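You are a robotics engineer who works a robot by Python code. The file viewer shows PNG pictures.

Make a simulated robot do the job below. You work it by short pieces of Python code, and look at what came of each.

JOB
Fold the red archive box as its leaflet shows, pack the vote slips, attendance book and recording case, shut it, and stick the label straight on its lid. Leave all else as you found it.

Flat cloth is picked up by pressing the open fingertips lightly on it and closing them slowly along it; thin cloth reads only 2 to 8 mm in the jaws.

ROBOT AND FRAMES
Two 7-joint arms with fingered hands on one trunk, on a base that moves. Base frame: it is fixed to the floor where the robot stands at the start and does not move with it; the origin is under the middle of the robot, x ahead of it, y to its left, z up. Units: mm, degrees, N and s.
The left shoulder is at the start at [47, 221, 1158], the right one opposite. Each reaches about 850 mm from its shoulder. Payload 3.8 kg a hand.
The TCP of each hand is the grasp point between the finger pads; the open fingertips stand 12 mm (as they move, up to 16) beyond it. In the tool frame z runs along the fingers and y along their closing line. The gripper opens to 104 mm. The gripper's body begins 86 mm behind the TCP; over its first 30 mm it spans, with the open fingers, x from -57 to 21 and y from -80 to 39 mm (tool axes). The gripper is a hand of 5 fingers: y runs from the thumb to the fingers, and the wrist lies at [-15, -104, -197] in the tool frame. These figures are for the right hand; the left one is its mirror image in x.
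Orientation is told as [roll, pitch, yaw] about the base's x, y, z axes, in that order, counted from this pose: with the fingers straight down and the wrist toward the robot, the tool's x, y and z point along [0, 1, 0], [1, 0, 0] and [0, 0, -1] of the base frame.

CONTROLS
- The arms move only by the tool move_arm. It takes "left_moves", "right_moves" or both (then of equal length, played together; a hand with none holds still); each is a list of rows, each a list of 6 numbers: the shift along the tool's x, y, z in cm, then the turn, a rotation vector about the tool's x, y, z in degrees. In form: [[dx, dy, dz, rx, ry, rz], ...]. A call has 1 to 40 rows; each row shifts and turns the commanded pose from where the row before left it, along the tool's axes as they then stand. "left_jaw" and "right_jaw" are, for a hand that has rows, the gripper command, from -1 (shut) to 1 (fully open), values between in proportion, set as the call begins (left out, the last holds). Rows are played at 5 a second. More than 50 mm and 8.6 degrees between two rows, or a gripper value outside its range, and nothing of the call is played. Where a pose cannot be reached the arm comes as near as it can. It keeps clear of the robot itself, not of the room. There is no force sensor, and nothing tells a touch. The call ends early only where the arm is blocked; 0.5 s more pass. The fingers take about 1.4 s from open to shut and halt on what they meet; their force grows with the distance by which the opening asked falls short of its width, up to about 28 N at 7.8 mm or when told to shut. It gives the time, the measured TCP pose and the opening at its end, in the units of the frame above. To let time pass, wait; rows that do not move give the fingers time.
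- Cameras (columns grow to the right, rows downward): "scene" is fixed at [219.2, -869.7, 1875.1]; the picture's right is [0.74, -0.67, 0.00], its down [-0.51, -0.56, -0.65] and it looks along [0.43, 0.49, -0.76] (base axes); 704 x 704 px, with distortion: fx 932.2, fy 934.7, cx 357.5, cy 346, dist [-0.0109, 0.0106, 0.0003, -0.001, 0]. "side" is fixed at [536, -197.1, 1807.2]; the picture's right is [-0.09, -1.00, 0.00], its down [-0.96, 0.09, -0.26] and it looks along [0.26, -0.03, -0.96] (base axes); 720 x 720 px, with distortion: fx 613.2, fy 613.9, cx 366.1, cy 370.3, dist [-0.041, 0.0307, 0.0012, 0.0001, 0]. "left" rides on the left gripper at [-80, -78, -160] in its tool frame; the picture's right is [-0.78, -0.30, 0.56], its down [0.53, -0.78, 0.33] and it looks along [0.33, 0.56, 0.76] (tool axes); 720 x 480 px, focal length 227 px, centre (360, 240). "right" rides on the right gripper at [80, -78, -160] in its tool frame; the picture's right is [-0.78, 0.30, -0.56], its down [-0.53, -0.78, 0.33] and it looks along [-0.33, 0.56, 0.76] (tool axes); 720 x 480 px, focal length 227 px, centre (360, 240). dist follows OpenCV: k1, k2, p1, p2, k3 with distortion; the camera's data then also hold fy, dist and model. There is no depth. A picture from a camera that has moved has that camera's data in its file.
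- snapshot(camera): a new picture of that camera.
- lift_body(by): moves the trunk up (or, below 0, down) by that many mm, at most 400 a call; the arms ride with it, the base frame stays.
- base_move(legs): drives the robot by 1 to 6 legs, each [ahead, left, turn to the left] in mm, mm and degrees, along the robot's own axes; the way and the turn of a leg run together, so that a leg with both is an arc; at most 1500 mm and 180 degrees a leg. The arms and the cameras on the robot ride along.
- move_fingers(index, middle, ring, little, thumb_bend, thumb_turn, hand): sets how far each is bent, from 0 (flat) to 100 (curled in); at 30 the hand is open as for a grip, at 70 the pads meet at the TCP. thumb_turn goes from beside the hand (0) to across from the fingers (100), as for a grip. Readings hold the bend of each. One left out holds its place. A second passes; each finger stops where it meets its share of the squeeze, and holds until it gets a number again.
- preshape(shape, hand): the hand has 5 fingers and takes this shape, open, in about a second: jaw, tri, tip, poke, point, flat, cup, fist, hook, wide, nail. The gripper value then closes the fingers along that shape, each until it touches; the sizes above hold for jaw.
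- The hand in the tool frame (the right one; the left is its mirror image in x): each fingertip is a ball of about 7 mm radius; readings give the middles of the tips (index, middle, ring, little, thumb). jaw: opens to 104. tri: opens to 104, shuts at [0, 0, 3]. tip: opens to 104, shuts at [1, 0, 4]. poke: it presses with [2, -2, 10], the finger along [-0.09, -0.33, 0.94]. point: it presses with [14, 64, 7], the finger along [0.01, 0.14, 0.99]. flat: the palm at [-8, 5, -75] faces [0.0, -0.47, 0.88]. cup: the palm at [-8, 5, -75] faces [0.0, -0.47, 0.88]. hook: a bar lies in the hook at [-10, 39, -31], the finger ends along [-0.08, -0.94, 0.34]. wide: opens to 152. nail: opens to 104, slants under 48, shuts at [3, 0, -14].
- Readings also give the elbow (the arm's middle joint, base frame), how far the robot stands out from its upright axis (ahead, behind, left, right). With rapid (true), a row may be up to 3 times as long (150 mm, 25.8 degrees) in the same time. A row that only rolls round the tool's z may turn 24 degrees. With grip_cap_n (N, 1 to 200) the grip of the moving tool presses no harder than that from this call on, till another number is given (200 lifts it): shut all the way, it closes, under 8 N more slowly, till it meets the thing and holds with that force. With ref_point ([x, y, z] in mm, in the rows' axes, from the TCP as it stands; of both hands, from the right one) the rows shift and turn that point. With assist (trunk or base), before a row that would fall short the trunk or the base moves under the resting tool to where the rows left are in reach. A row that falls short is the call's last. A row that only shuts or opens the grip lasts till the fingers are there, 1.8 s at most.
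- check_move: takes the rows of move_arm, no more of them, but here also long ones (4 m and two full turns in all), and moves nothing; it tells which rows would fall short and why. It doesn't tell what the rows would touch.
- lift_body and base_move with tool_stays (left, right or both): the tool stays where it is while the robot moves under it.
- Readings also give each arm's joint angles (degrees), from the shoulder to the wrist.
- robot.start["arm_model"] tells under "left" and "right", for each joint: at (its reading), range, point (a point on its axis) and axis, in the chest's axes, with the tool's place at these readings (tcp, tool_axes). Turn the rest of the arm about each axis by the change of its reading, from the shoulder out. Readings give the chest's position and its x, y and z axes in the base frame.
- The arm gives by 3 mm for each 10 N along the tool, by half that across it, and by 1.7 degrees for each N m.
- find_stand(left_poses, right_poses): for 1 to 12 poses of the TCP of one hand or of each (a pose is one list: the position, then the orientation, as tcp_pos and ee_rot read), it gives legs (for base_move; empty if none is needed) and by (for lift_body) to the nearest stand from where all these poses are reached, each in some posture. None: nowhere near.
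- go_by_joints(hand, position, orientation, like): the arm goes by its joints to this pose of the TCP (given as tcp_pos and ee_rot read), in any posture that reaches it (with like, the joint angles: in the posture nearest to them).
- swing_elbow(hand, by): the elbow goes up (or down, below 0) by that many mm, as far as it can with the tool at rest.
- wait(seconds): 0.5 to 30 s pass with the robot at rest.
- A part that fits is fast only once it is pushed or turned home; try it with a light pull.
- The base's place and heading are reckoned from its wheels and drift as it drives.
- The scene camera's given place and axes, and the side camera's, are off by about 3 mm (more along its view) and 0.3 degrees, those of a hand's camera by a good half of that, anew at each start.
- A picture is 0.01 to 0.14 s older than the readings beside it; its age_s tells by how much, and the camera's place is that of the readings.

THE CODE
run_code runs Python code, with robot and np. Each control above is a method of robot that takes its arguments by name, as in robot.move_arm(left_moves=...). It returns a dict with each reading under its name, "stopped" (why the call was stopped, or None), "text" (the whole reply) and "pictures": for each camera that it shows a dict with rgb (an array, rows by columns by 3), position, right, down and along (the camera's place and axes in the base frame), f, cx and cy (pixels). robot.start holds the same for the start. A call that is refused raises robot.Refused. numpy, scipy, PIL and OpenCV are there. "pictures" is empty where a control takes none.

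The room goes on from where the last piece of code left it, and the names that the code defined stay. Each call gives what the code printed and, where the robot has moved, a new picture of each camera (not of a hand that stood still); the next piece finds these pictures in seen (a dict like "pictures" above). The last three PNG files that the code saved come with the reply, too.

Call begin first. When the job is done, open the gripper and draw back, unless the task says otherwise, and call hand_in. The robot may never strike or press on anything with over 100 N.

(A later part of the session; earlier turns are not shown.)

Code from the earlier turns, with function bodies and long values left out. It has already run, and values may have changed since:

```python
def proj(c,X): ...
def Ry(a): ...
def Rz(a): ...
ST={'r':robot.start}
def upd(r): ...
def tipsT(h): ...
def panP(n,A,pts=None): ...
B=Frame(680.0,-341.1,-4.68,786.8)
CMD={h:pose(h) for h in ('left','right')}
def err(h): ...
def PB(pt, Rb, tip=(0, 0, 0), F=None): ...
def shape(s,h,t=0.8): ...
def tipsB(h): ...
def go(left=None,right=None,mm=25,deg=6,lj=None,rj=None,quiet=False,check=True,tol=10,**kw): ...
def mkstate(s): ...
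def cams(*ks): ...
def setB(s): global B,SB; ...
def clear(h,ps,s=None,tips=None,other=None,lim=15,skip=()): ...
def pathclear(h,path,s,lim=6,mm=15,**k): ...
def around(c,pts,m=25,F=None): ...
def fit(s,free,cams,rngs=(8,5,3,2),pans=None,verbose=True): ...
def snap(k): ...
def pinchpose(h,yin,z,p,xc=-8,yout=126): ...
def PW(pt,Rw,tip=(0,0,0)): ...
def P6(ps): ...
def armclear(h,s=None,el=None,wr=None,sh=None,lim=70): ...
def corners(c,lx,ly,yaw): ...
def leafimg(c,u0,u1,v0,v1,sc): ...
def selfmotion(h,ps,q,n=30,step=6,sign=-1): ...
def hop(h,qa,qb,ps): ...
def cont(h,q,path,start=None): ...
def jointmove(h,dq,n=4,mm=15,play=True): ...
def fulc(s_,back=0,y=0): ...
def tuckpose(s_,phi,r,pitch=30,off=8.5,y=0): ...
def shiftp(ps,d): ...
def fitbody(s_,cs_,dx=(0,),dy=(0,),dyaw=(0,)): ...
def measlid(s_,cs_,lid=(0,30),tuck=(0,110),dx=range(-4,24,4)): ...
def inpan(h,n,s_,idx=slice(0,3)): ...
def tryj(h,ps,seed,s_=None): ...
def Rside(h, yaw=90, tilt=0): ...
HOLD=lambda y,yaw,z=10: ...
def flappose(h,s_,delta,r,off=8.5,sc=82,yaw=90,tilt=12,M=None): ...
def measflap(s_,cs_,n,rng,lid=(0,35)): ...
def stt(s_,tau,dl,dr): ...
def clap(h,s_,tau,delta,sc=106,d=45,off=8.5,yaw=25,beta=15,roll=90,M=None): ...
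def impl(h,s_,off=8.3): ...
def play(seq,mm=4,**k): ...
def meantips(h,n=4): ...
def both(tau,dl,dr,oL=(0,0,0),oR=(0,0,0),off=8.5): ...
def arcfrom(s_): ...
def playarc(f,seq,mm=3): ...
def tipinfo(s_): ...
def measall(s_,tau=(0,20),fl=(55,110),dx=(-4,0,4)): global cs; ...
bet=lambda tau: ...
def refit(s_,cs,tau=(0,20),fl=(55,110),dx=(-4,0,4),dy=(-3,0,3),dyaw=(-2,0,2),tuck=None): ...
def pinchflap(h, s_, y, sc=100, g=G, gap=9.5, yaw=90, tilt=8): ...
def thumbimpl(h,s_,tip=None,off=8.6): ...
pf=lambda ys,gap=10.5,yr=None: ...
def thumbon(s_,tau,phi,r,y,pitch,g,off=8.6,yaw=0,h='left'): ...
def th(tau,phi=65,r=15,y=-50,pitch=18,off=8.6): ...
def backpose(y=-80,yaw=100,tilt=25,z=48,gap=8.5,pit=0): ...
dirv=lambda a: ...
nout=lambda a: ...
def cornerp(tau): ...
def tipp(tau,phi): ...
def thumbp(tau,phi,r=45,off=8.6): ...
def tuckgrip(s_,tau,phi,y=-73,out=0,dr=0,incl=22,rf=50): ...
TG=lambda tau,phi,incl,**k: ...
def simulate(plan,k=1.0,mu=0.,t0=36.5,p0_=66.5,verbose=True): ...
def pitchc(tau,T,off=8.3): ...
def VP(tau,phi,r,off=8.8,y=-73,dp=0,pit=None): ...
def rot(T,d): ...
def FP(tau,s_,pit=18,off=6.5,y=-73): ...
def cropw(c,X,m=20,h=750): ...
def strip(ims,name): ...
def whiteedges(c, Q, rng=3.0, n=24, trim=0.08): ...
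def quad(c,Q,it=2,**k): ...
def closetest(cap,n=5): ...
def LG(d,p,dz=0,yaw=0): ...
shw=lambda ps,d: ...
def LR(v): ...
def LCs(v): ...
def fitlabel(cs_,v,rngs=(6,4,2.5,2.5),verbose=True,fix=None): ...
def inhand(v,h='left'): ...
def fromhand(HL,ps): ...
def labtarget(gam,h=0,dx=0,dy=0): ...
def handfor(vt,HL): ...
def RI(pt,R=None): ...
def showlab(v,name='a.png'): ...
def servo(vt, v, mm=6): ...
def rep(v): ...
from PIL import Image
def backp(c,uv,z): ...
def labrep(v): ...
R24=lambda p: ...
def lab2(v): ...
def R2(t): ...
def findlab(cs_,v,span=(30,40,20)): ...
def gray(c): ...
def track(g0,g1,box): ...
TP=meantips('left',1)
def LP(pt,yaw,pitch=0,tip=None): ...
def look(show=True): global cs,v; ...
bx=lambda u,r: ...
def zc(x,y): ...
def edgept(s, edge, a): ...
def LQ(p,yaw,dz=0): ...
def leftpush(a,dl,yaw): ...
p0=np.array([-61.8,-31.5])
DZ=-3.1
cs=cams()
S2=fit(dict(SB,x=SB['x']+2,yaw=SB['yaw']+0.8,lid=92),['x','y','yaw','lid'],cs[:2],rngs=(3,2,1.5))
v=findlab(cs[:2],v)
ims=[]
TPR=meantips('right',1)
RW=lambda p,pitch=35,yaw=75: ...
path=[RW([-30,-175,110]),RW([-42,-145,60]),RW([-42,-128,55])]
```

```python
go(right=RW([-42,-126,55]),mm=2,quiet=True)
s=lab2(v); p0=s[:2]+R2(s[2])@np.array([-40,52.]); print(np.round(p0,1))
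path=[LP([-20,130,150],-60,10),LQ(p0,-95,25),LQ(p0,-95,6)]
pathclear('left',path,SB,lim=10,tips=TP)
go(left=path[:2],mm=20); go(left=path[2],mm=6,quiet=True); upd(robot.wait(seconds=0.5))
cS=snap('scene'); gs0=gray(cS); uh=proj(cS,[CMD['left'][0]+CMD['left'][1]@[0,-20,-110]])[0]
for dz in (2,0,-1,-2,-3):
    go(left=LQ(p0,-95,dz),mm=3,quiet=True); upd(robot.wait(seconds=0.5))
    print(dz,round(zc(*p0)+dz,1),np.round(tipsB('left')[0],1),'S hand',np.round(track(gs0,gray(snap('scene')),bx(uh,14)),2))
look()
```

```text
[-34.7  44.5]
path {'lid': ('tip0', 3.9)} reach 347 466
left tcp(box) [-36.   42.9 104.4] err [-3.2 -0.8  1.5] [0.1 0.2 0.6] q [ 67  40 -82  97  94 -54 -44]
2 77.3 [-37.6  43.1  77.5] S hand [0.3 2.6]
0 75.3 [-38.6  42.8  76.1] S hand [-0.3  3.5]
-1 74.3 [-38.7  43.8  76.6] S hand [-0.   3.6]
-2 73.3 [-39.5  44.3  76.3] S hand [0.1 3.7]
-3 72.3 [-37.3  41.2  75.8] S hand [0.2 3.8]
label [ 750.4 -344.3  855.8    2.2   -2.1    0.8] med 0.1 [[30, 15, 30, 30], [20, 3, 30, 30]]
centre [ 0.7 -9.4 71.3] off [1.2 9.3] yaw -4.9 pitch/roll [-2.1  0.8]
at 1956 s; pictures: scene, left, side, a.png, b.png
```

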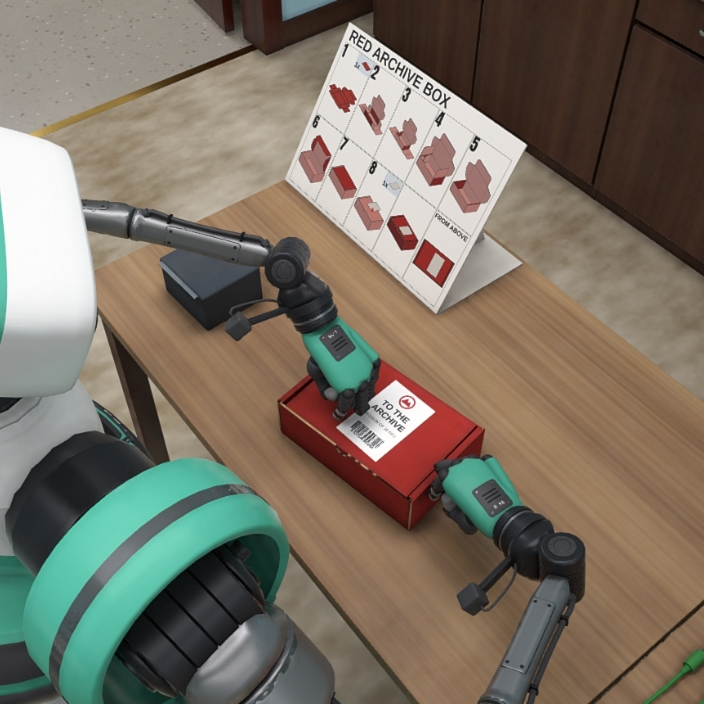

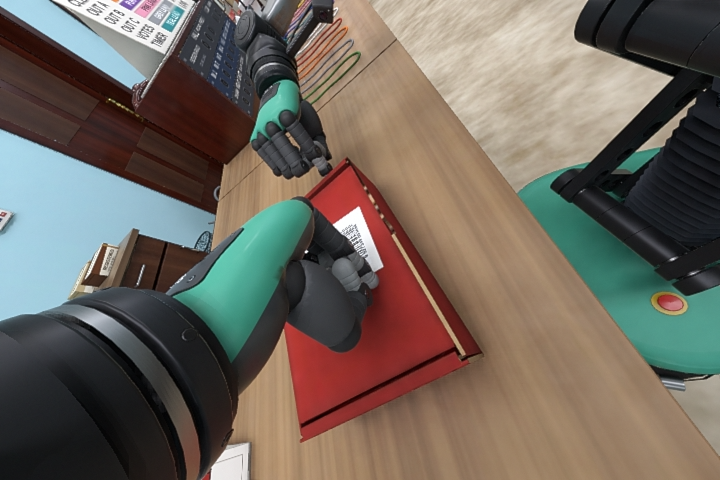

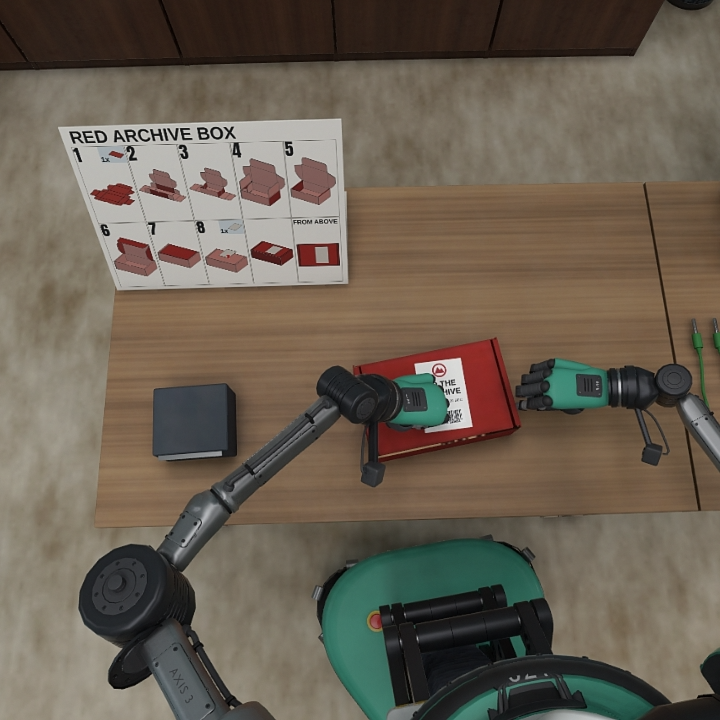

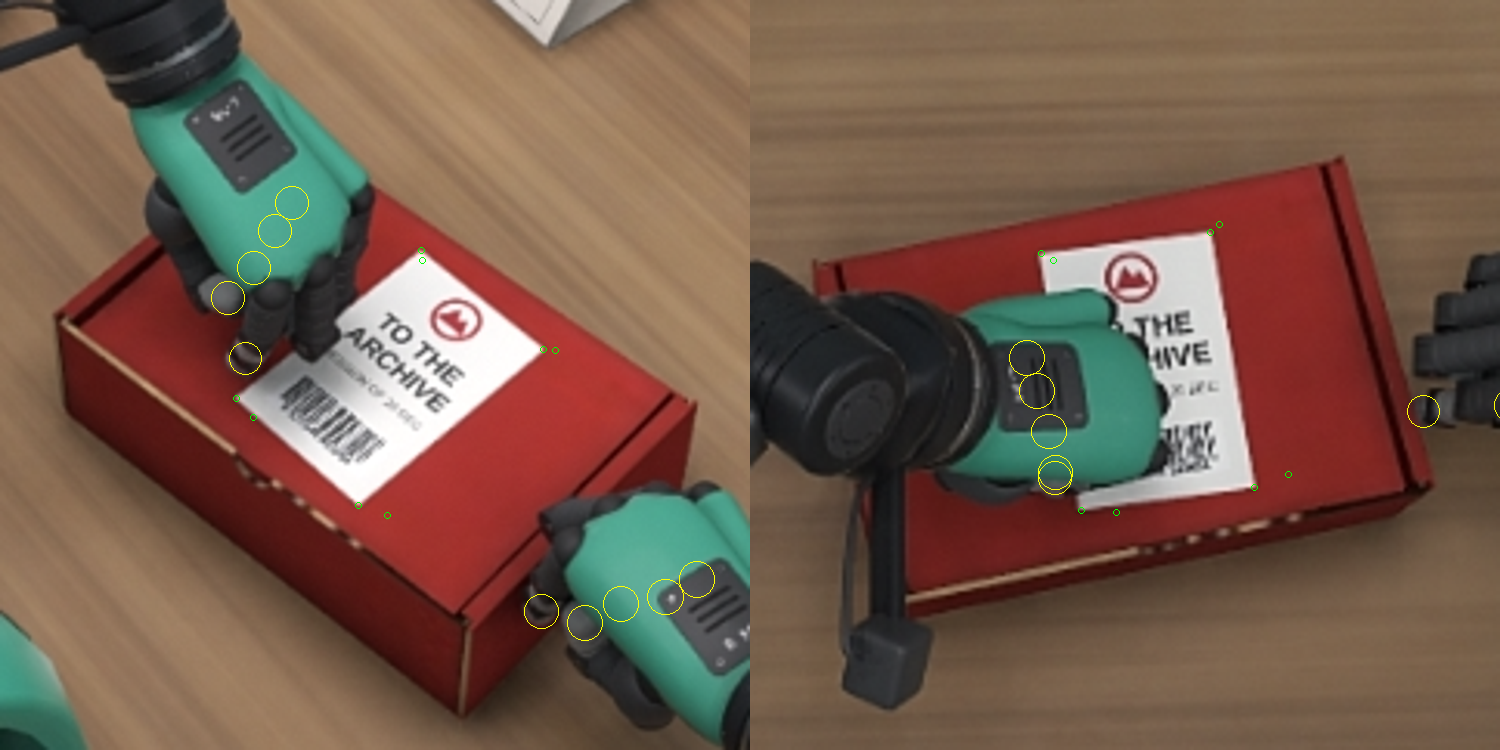

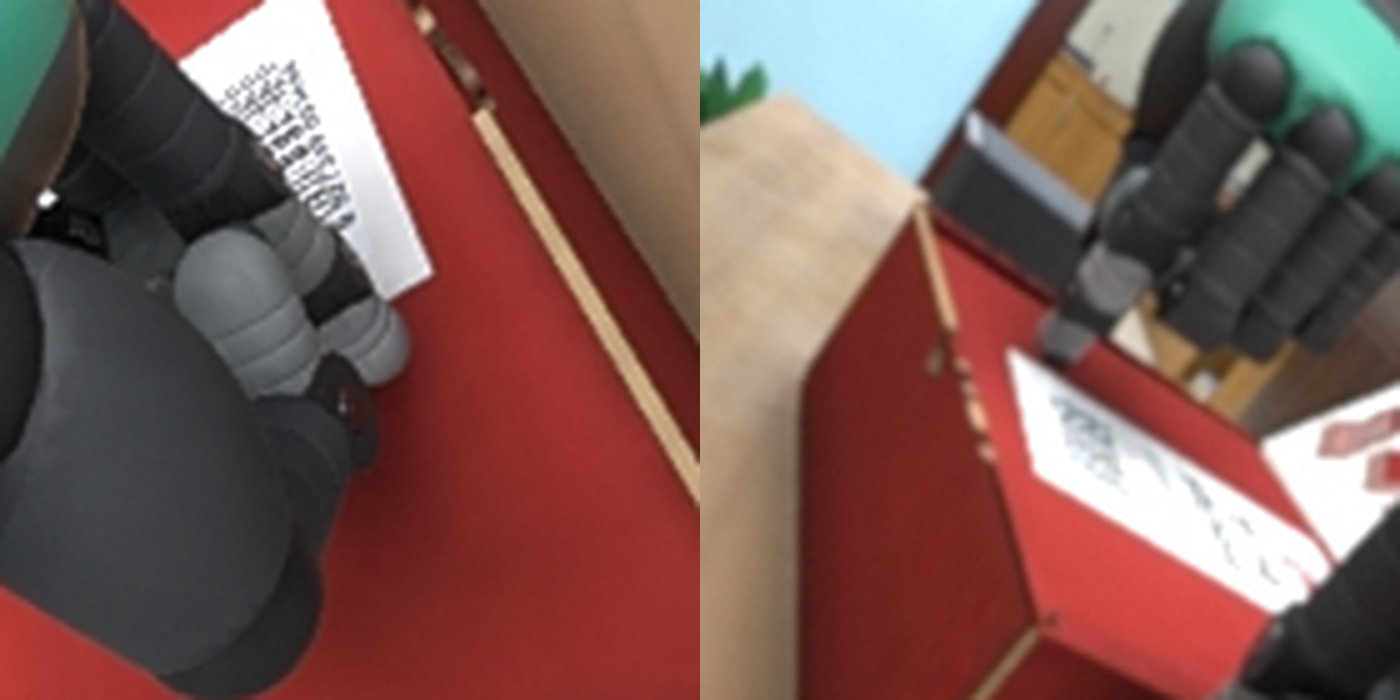

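```python
DZ=-1.5
go(left=LQ(p0,-95,DZ),mm=3,quiet=True); upd(robot.wait(seconds=0.5))
cS=snap('scene'); gs0=gray(cS); gr0=gray(snap('right'))
ub=[proj(cS,B.w([p]))[0] for p in ([-74,117,72],[74,-117,72],[-74,-117,72])]; ul=[proj(cS,LCs(v)[[i]])[0] for i in (0,2,3)]
for y in (39,36,33):
    go(left=LQ([-35.3,y],-95,DZ),mm=1.5,quiet=True); upd(robot.wait(seconds=0.5)); gs=gray(snap('scene'))
    print(y,np.round(tipsB('left')[0],1),np.round(tipsT('left')[0],1),'box',[np.round(track(gs0,gs,bx(u,9)),1).tolist() for u in ub],'label',[np.round(track(gs0,gs,bx(u,9)),1).tolist() for u in ul]); look()
```

```text
39 [-39.6  36.7  75.9] [-1.9  0.2  2.7] box [[0.0, 0.1], [0.0, -0.0], [-0.0, 0.0]] label [[0.1, 0.0], [-0.1, -0.0], [-0.0, -0.0]]
label [ 750.4 -344.3  855.7    2.3   -2.2    0.5] med 0.1 [[30, 9, 30, 30], [18, 4, 30, 30]]
centre [ 0.8 -9.4 71.2] off [1.3 9.3] yaw -4.8 pitch/roll [-2.2  0.5]
36 [-39.6  33.9  76.9] [-2.2  0.5  2.5] box [[0.0, 0.0], [0.0, -0.0], [-0.0, 0.0]] label [[0.0, 0.0], [-0.0, -0.0], [-0.0, -0.0]]
label [ 750.4 -344.3  855.7    2.2   -2.2    0.6] med 0.1 [[30, 8, 30, 30], [17, 3, 30, 30]]
centre [ 0.8 -9.4 71.2] off [1.3 9.3] yaw -4.9 pitch/roll [-2.2  0.6]
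33 [-39.4  32.6  74.5] [-1.5 -1.4  3.9] box [[0.0, 0.0], [0.0, -0.0], [-0.0, 0.0]] label [[0.0, 0.0], [-0.0, -0.0], [-0.0, -0.0]]
label [ 750.4 -344.3  855.6    2.2   -2.2    0.4] med 0.09 [[30, 8, 30, 30], [15, 3, 30, 30]]
centre [ 0.8 -9.4 71.1] off [1.3 9.3] yaw -4.9 pitch/roll [-2.2  0.4]
at 1962 s; pictures: scene, left, side, a.png, b.png
```

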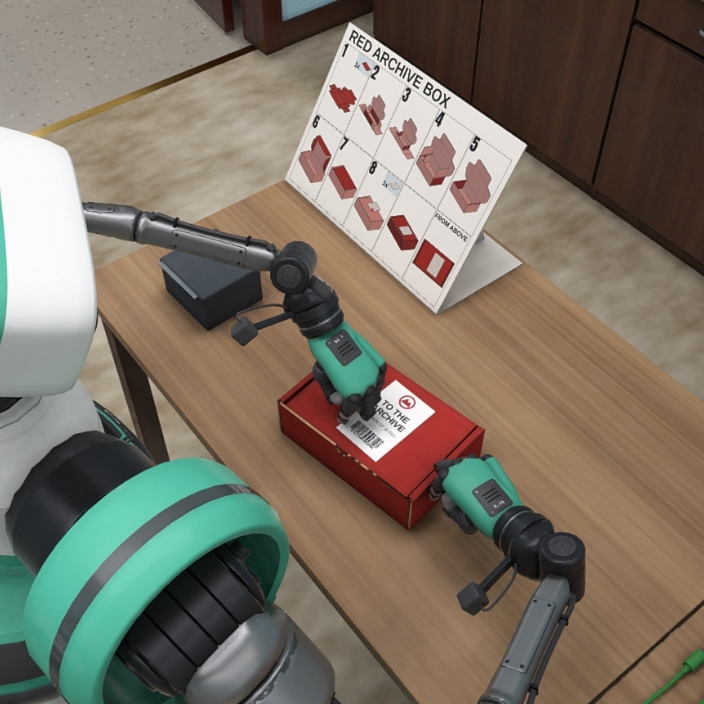

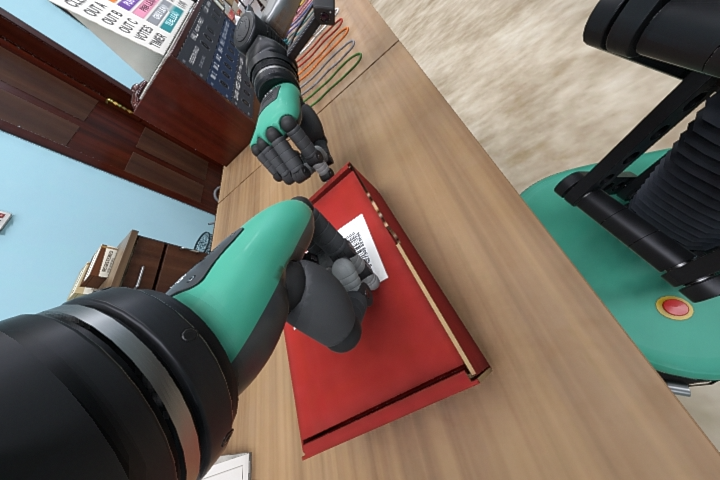

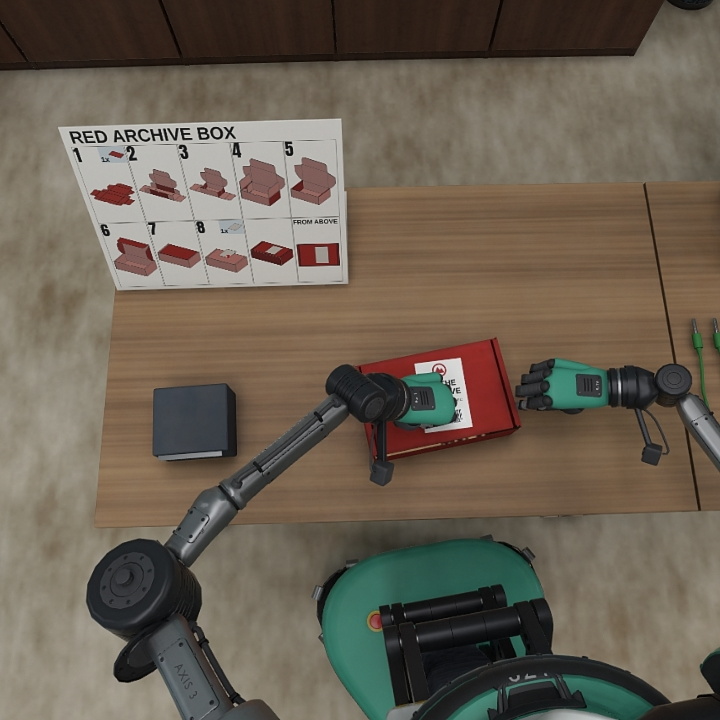

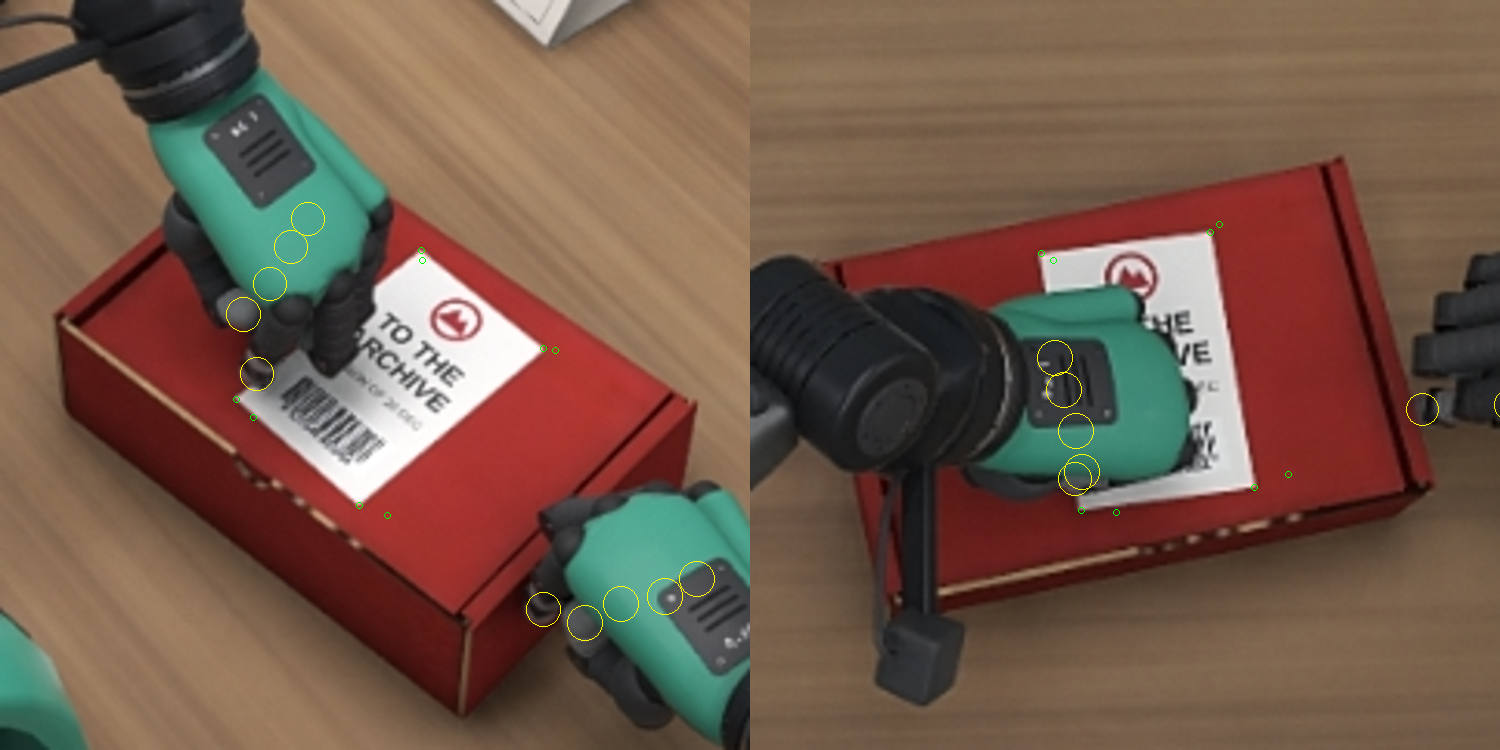

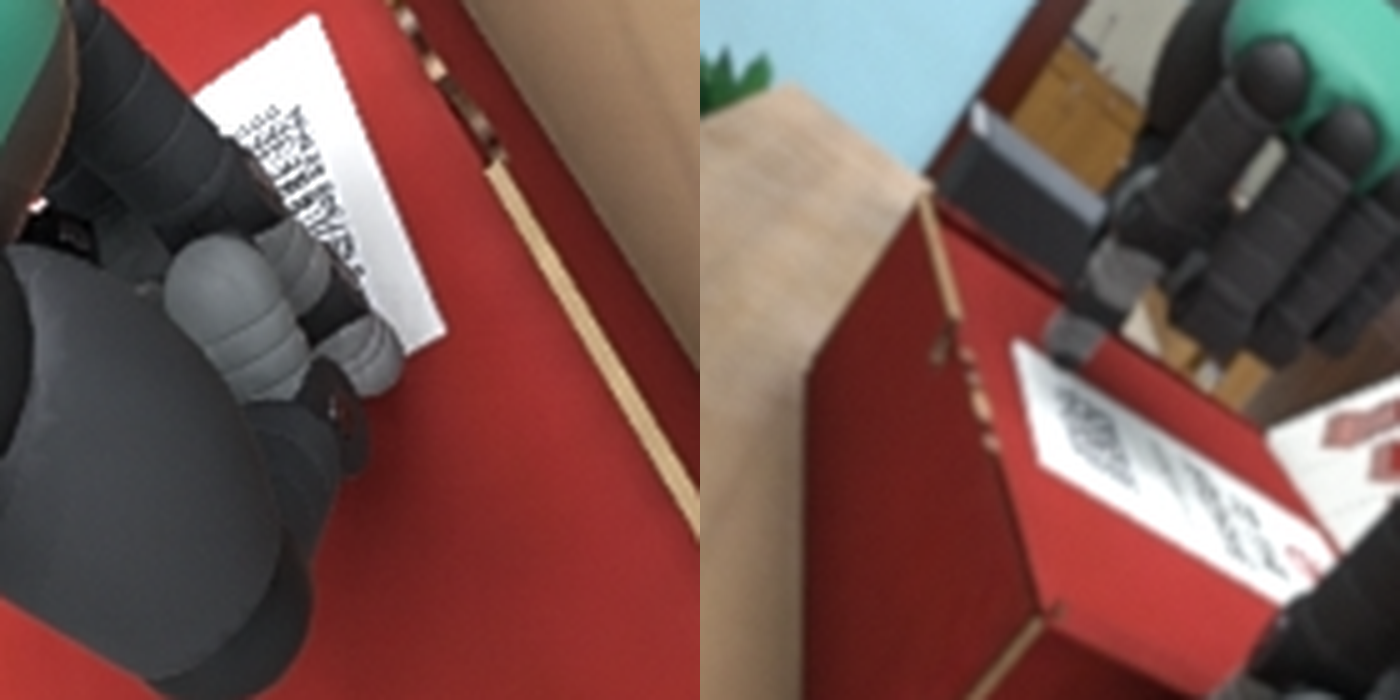

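```python
go(left=[LQ([-35.3,40],-95,DZ),LQ([-35.3,42],-95,12)],mm=3,quiet=True)
go(right=[RW([-42,-145,60]),RW([-30,-190,120])],mm=15,quiet=True)
upd(robot.wait(seconds=0.5)); look(False); s=lab2(v)
for loc,yaw in (((0,0),-70),((-42,24),-70),((-42,-24),-70),((42,-24),-70),((42,24),-70)):
    p=s[:2]+R2(s[2])@np.array(loc,float)+[3,3]
    go(left=LQ(p,yaw,12),mm=15,quiet=True); go(left=[LQ(p,yaw,2),LQ(p,yaw,-3.2)],mm=3,quiet=True); upd(robot.wait(seconds=1.5))
    print(loc,round(zc(*p)-3.2,1),np.round(tipsB('left')[0],1),np.round(err('left')[0],1))
    go(left=LQ(p,yaw,12),mm=5,quiet=True)
go(left=[LP([0,60,130],-65,5),LP([-10,190,170],-50,20)],mm=20); upd(robot.wait(seconds=1))
cs=cams(); S2=fit(dict(SB),['x','y','yaw','lid'],cs[:2],rngs=(3,2,1.5)); setB(S2); look()
```

```text
label [ 750.3 -344.3  855.9    2.2   -2.1    0.8] med 0.1 [[30, 16, 30, 30], [30, 2, 30, 30]]
centre [ 0.7 -9.4 71.4] off [1.2 9.3] yaw -5.0 pitch/roll [-2.1  0.8]
(0, 0) 73.2 [-0.4 -8.1 78.4] [-3.8 -1.5  5.5]
(-42, 24) 72.0 [-37.4  20.2  75.5] [-1.2 -0.3  4.4]
(-42, -24) 71.6 [-42.5 -28.3  75.5] [-2.7 -0.9  4.9]
(42, -24) 74.5 [ 41.3 -35.1  79.1] [-2.1 -1.1  4.6]
(42, 24) 74.9 [45.5 11.5 79.5] [-2.3 -0.7  4.4]
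left tcp(box) [-11.7 189.8 175.5] err [-3.  -1.6  2.8] [-0.1  0.1  0.4] q [ 57  80 -75 123  79 -19  -6]
{'x': 748.3, 'y': -333.6, 'yaw': 6.9, 'lid': 91.3} med 0.54 n 566
label [ 750.4 -344.1  855.6    2.1   -2.1    1. ] med 0.1 [[30, 30, 30, 30], [30, 30, 30, 30]]
centre [  0.8 -10.6  71.1] off [1.3 8.1] yaw -4.8 pitch/roll [-2.1  1. ]
at 2000 s; pictures: scene, right, left, side, a.png, b.png
```

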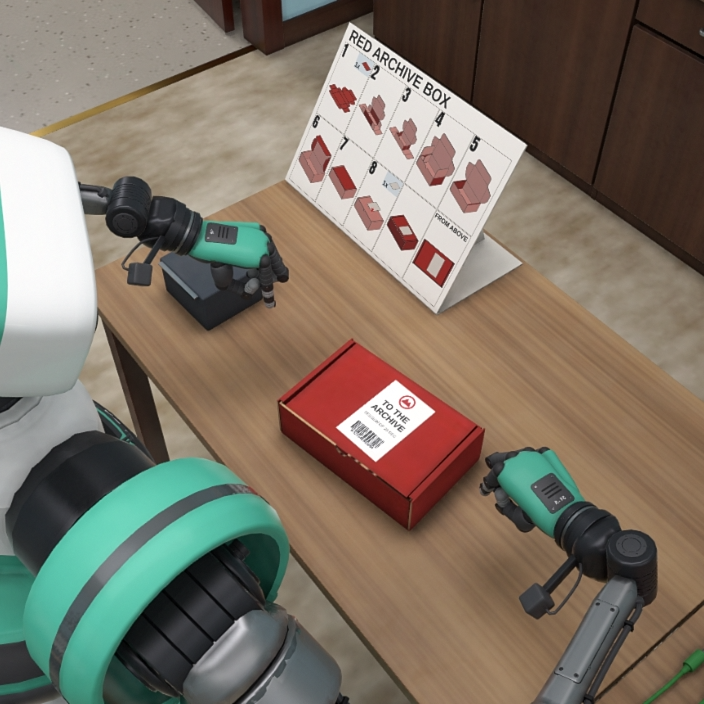

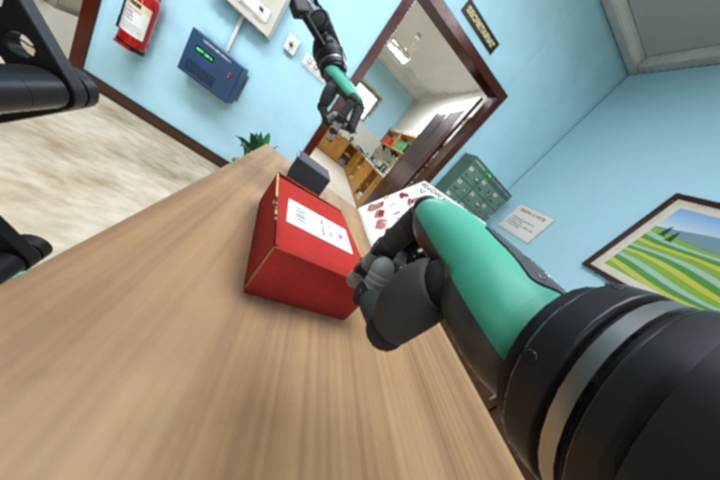

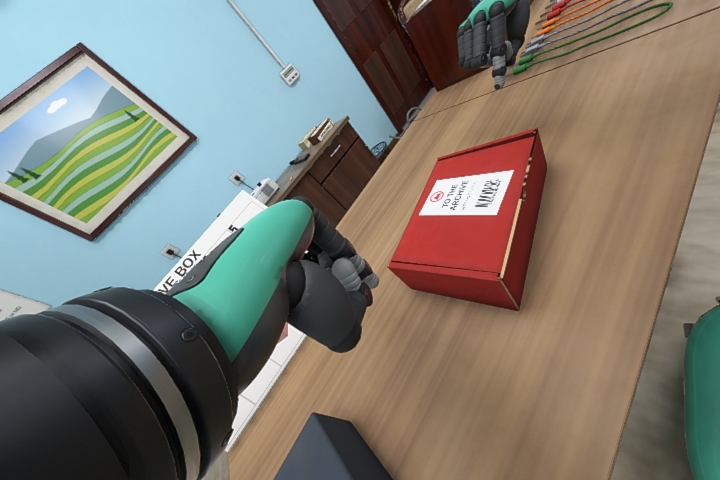

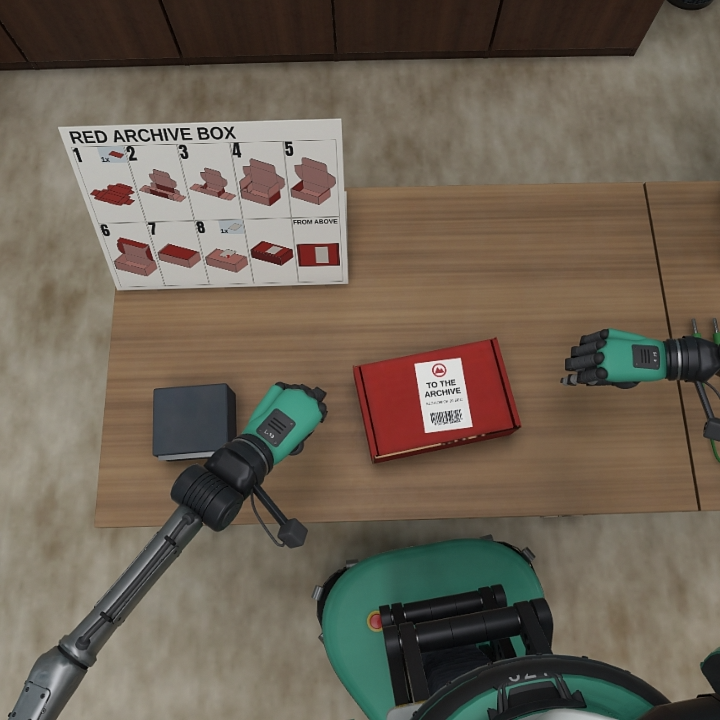

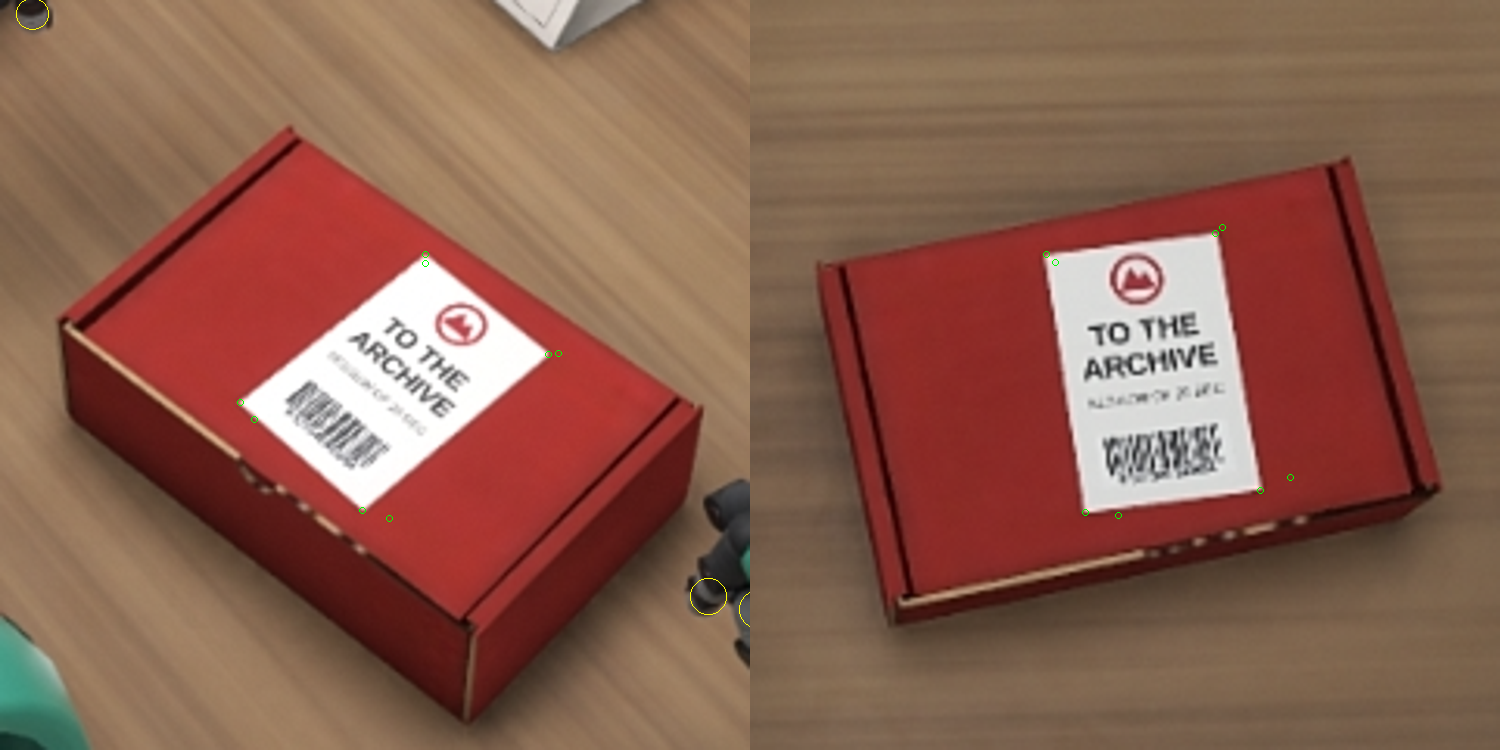

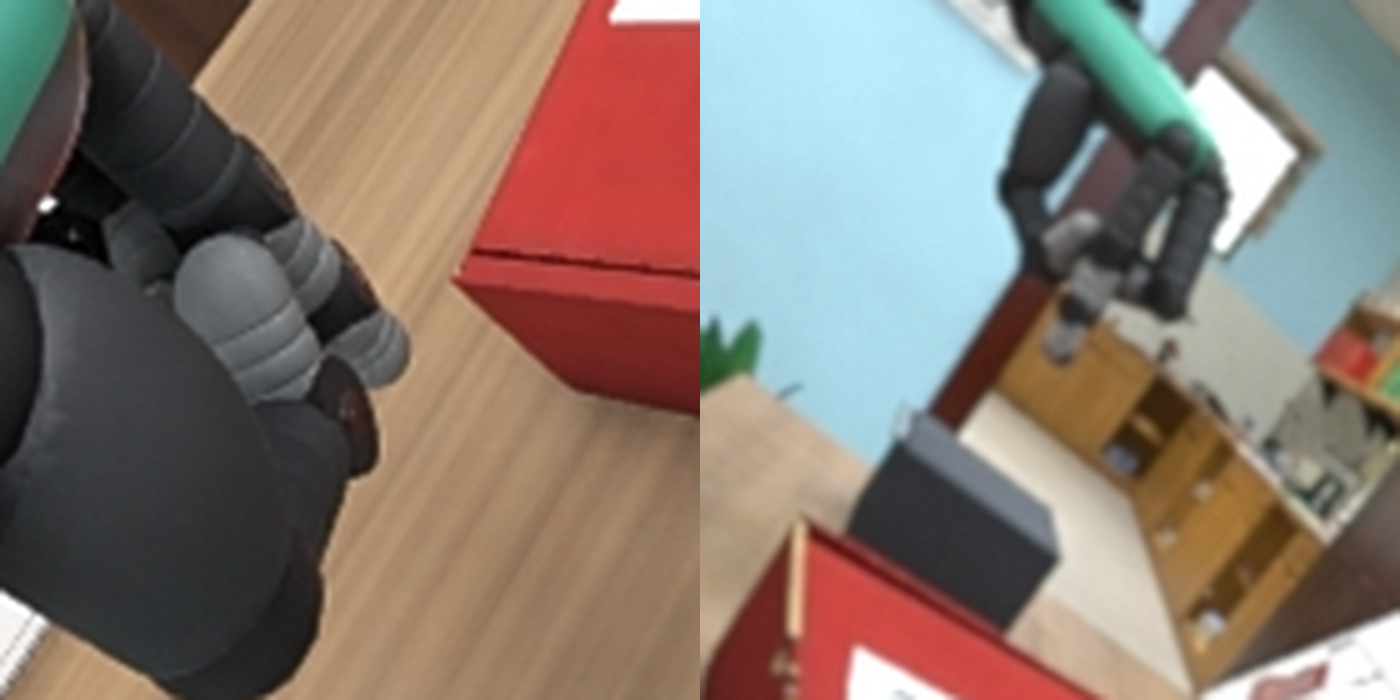

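```python
r1=RW([-40,-250,200],35,60); l1=LP([0,250,200],-40,20)
pathclear('right',[r1],SB,lim=40,tips=TPR); pathclear('left',[l1],SB,lim=40,tips=TP)
go(right=r1,mm=20); go(left=l1,mm=20)
shape('jaw','left',0.5); shape('jaw','right',0.5)
upd(robot.move_arm(left_moves=[[0]*6],right_moves=[[0]*6],left_jaw=1,right_jaw=1))
upd(robot.wait(seconds=20))
cs=cams(); S2=fit(dict(SB),['x','y','yaw','lid'],cs[:2],rngs=(3,2,1.5)); look(False)
print({k:ST['r'][k] for k in ST['r'] if 'gap' in k or 'open' in k})
P0=robot.start['pictures']
strip([Image.fromarray(P0['scene']['rgb']),Image.fromarray(cs[0]['rgb'])],'a.png')
strip([Image.fromarray(P0['side']['rgb']),Image.fromarray(cs[1]['rgb'])],'b.png')
```

```text
path {} reach 435 485
path {} reach 345 352
right tcp(box) [ -36.4 -251.1  203.4] err [1.6 1.8 1. ] [-0.1  0.1 -0. ] q [ -7  66   2 103 135 -53 -80]
left tcp(box) [ -3.4 250.3 204.3] err [-4.4 -1.3  1.6] [-0.1  0.1  0.1] q [ 58  89 -72 125  80 -18  -1]
{'x': 748.3, 'y': -333.6, 'yaw': 6.9, 'lid': 91.3} med 0.54 n 563
label [ 750.4 -344.1  855.7    2.1   -2.1    0.9] med 0.11 [[30, 30, 30, 30], [30, 30, 30, 30]]
centre [  0.8 -10.7  71.2] off [1.3 8. ] yaw -4.8 pitch/roll [-2.1  0.9]
{'left_finger_gap': 95.0, 'right_finger_gap': 103.1}
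at 2032 s; pictures: scene, right, left, side, a.png, b.png
```

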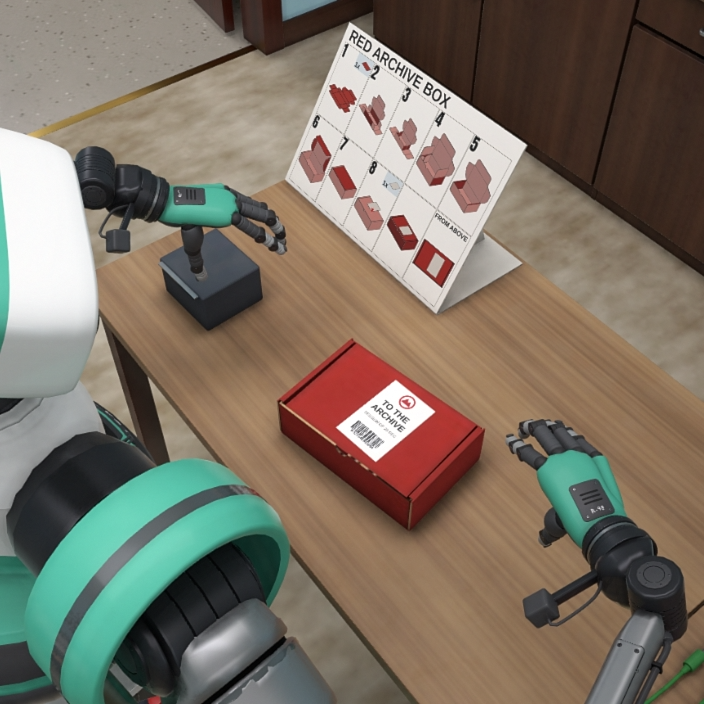

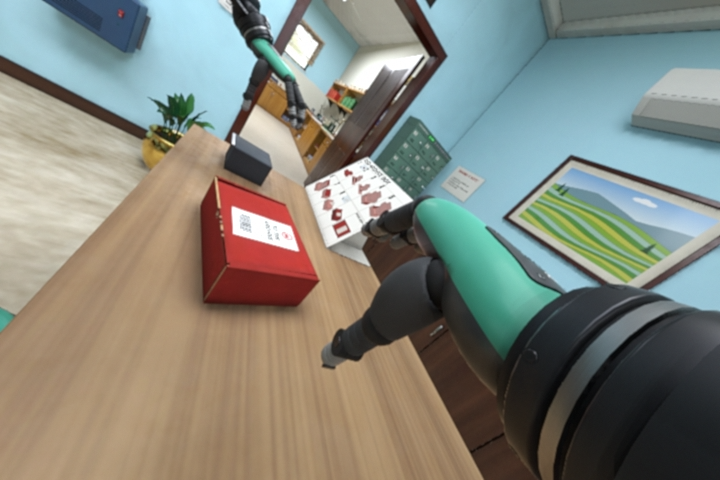

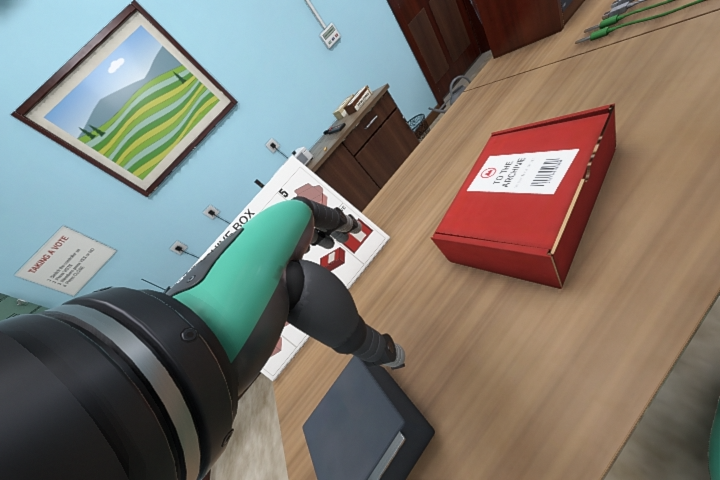

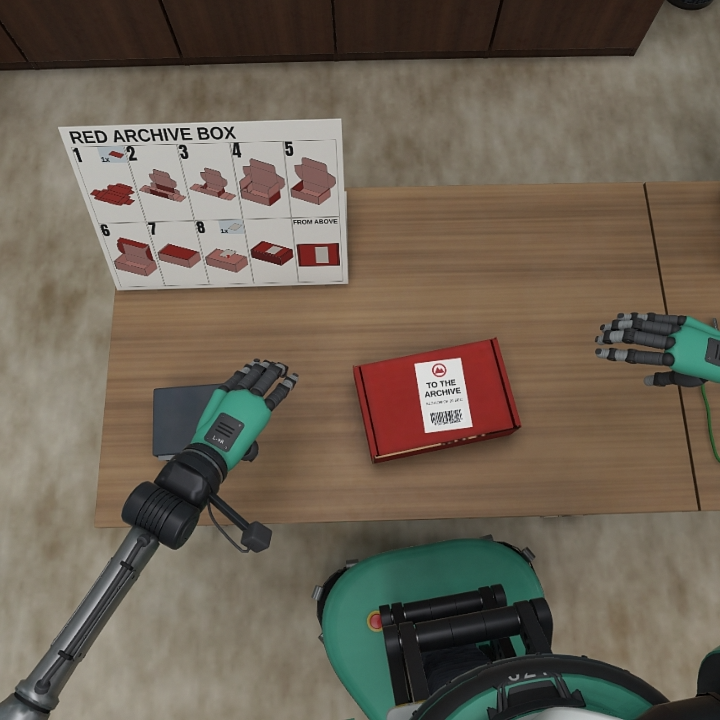

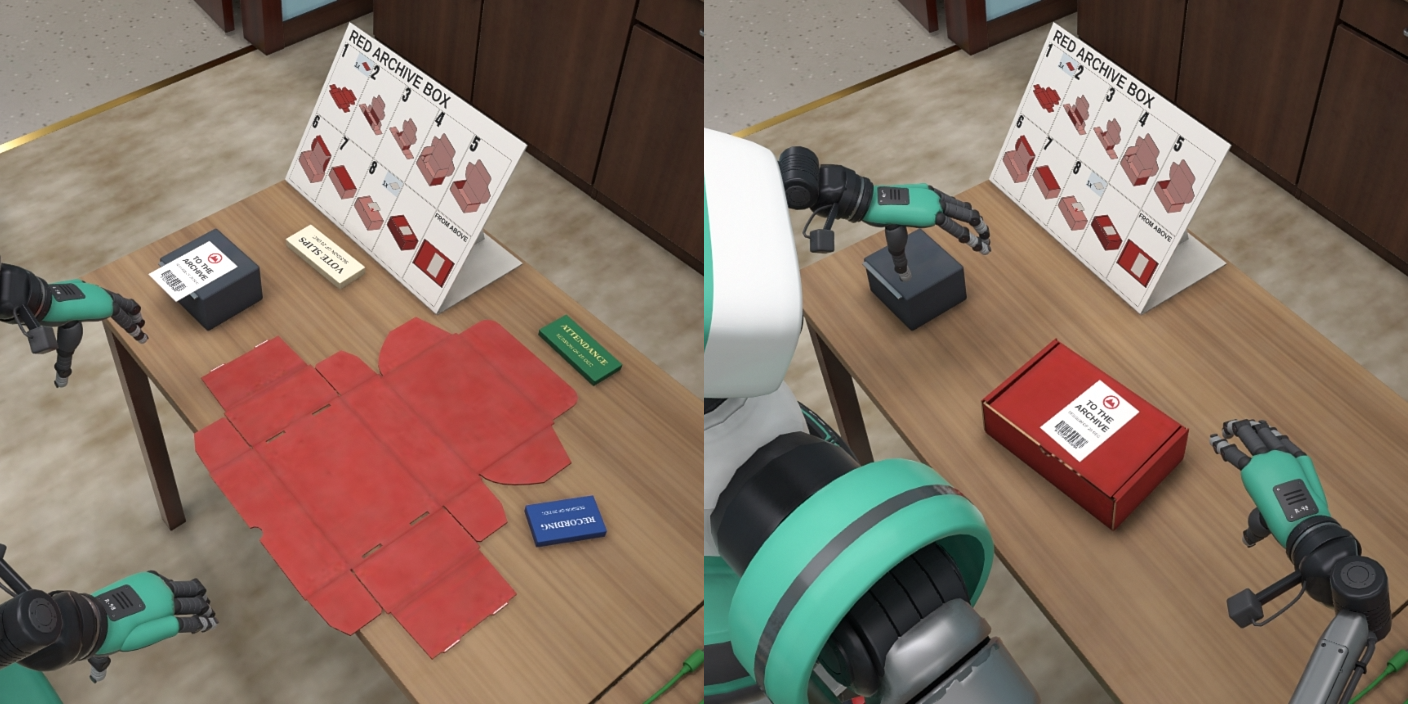

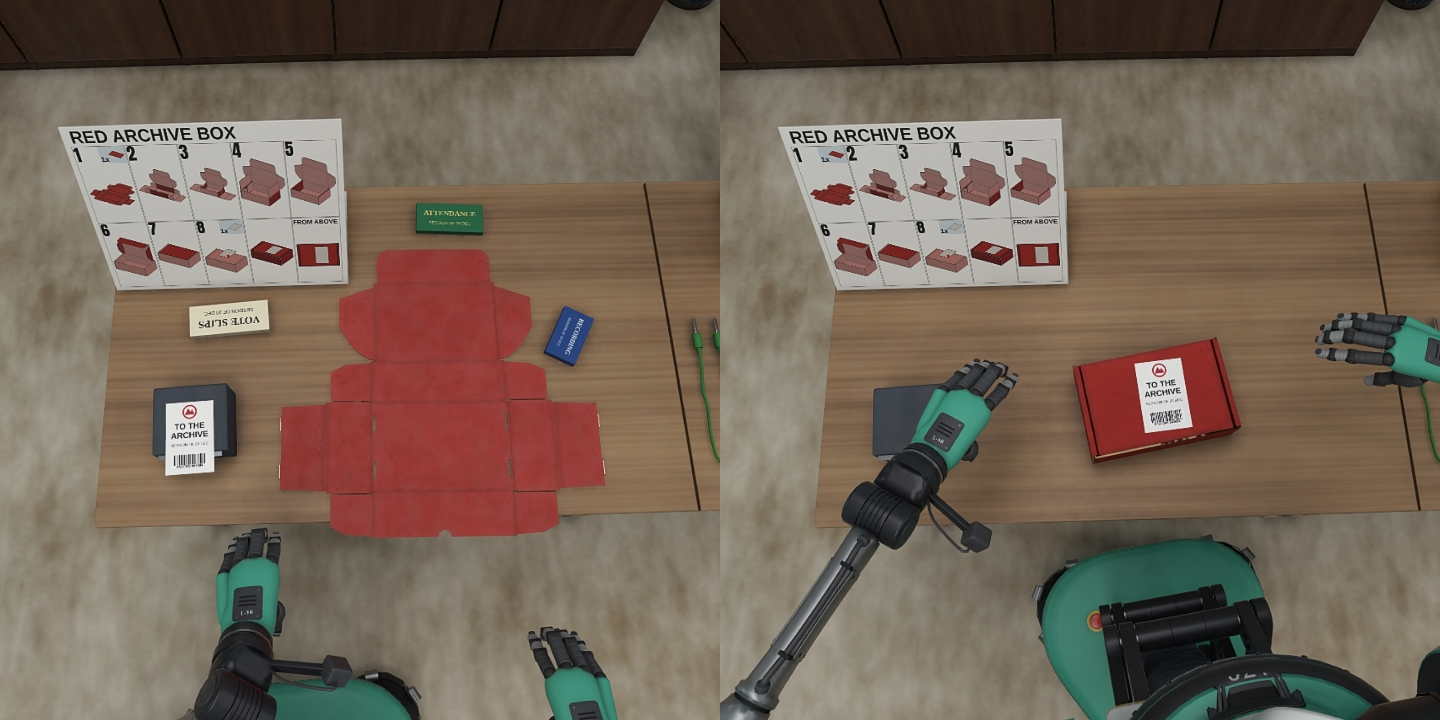

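Request:
hand_in()

```text
Handed in.
```

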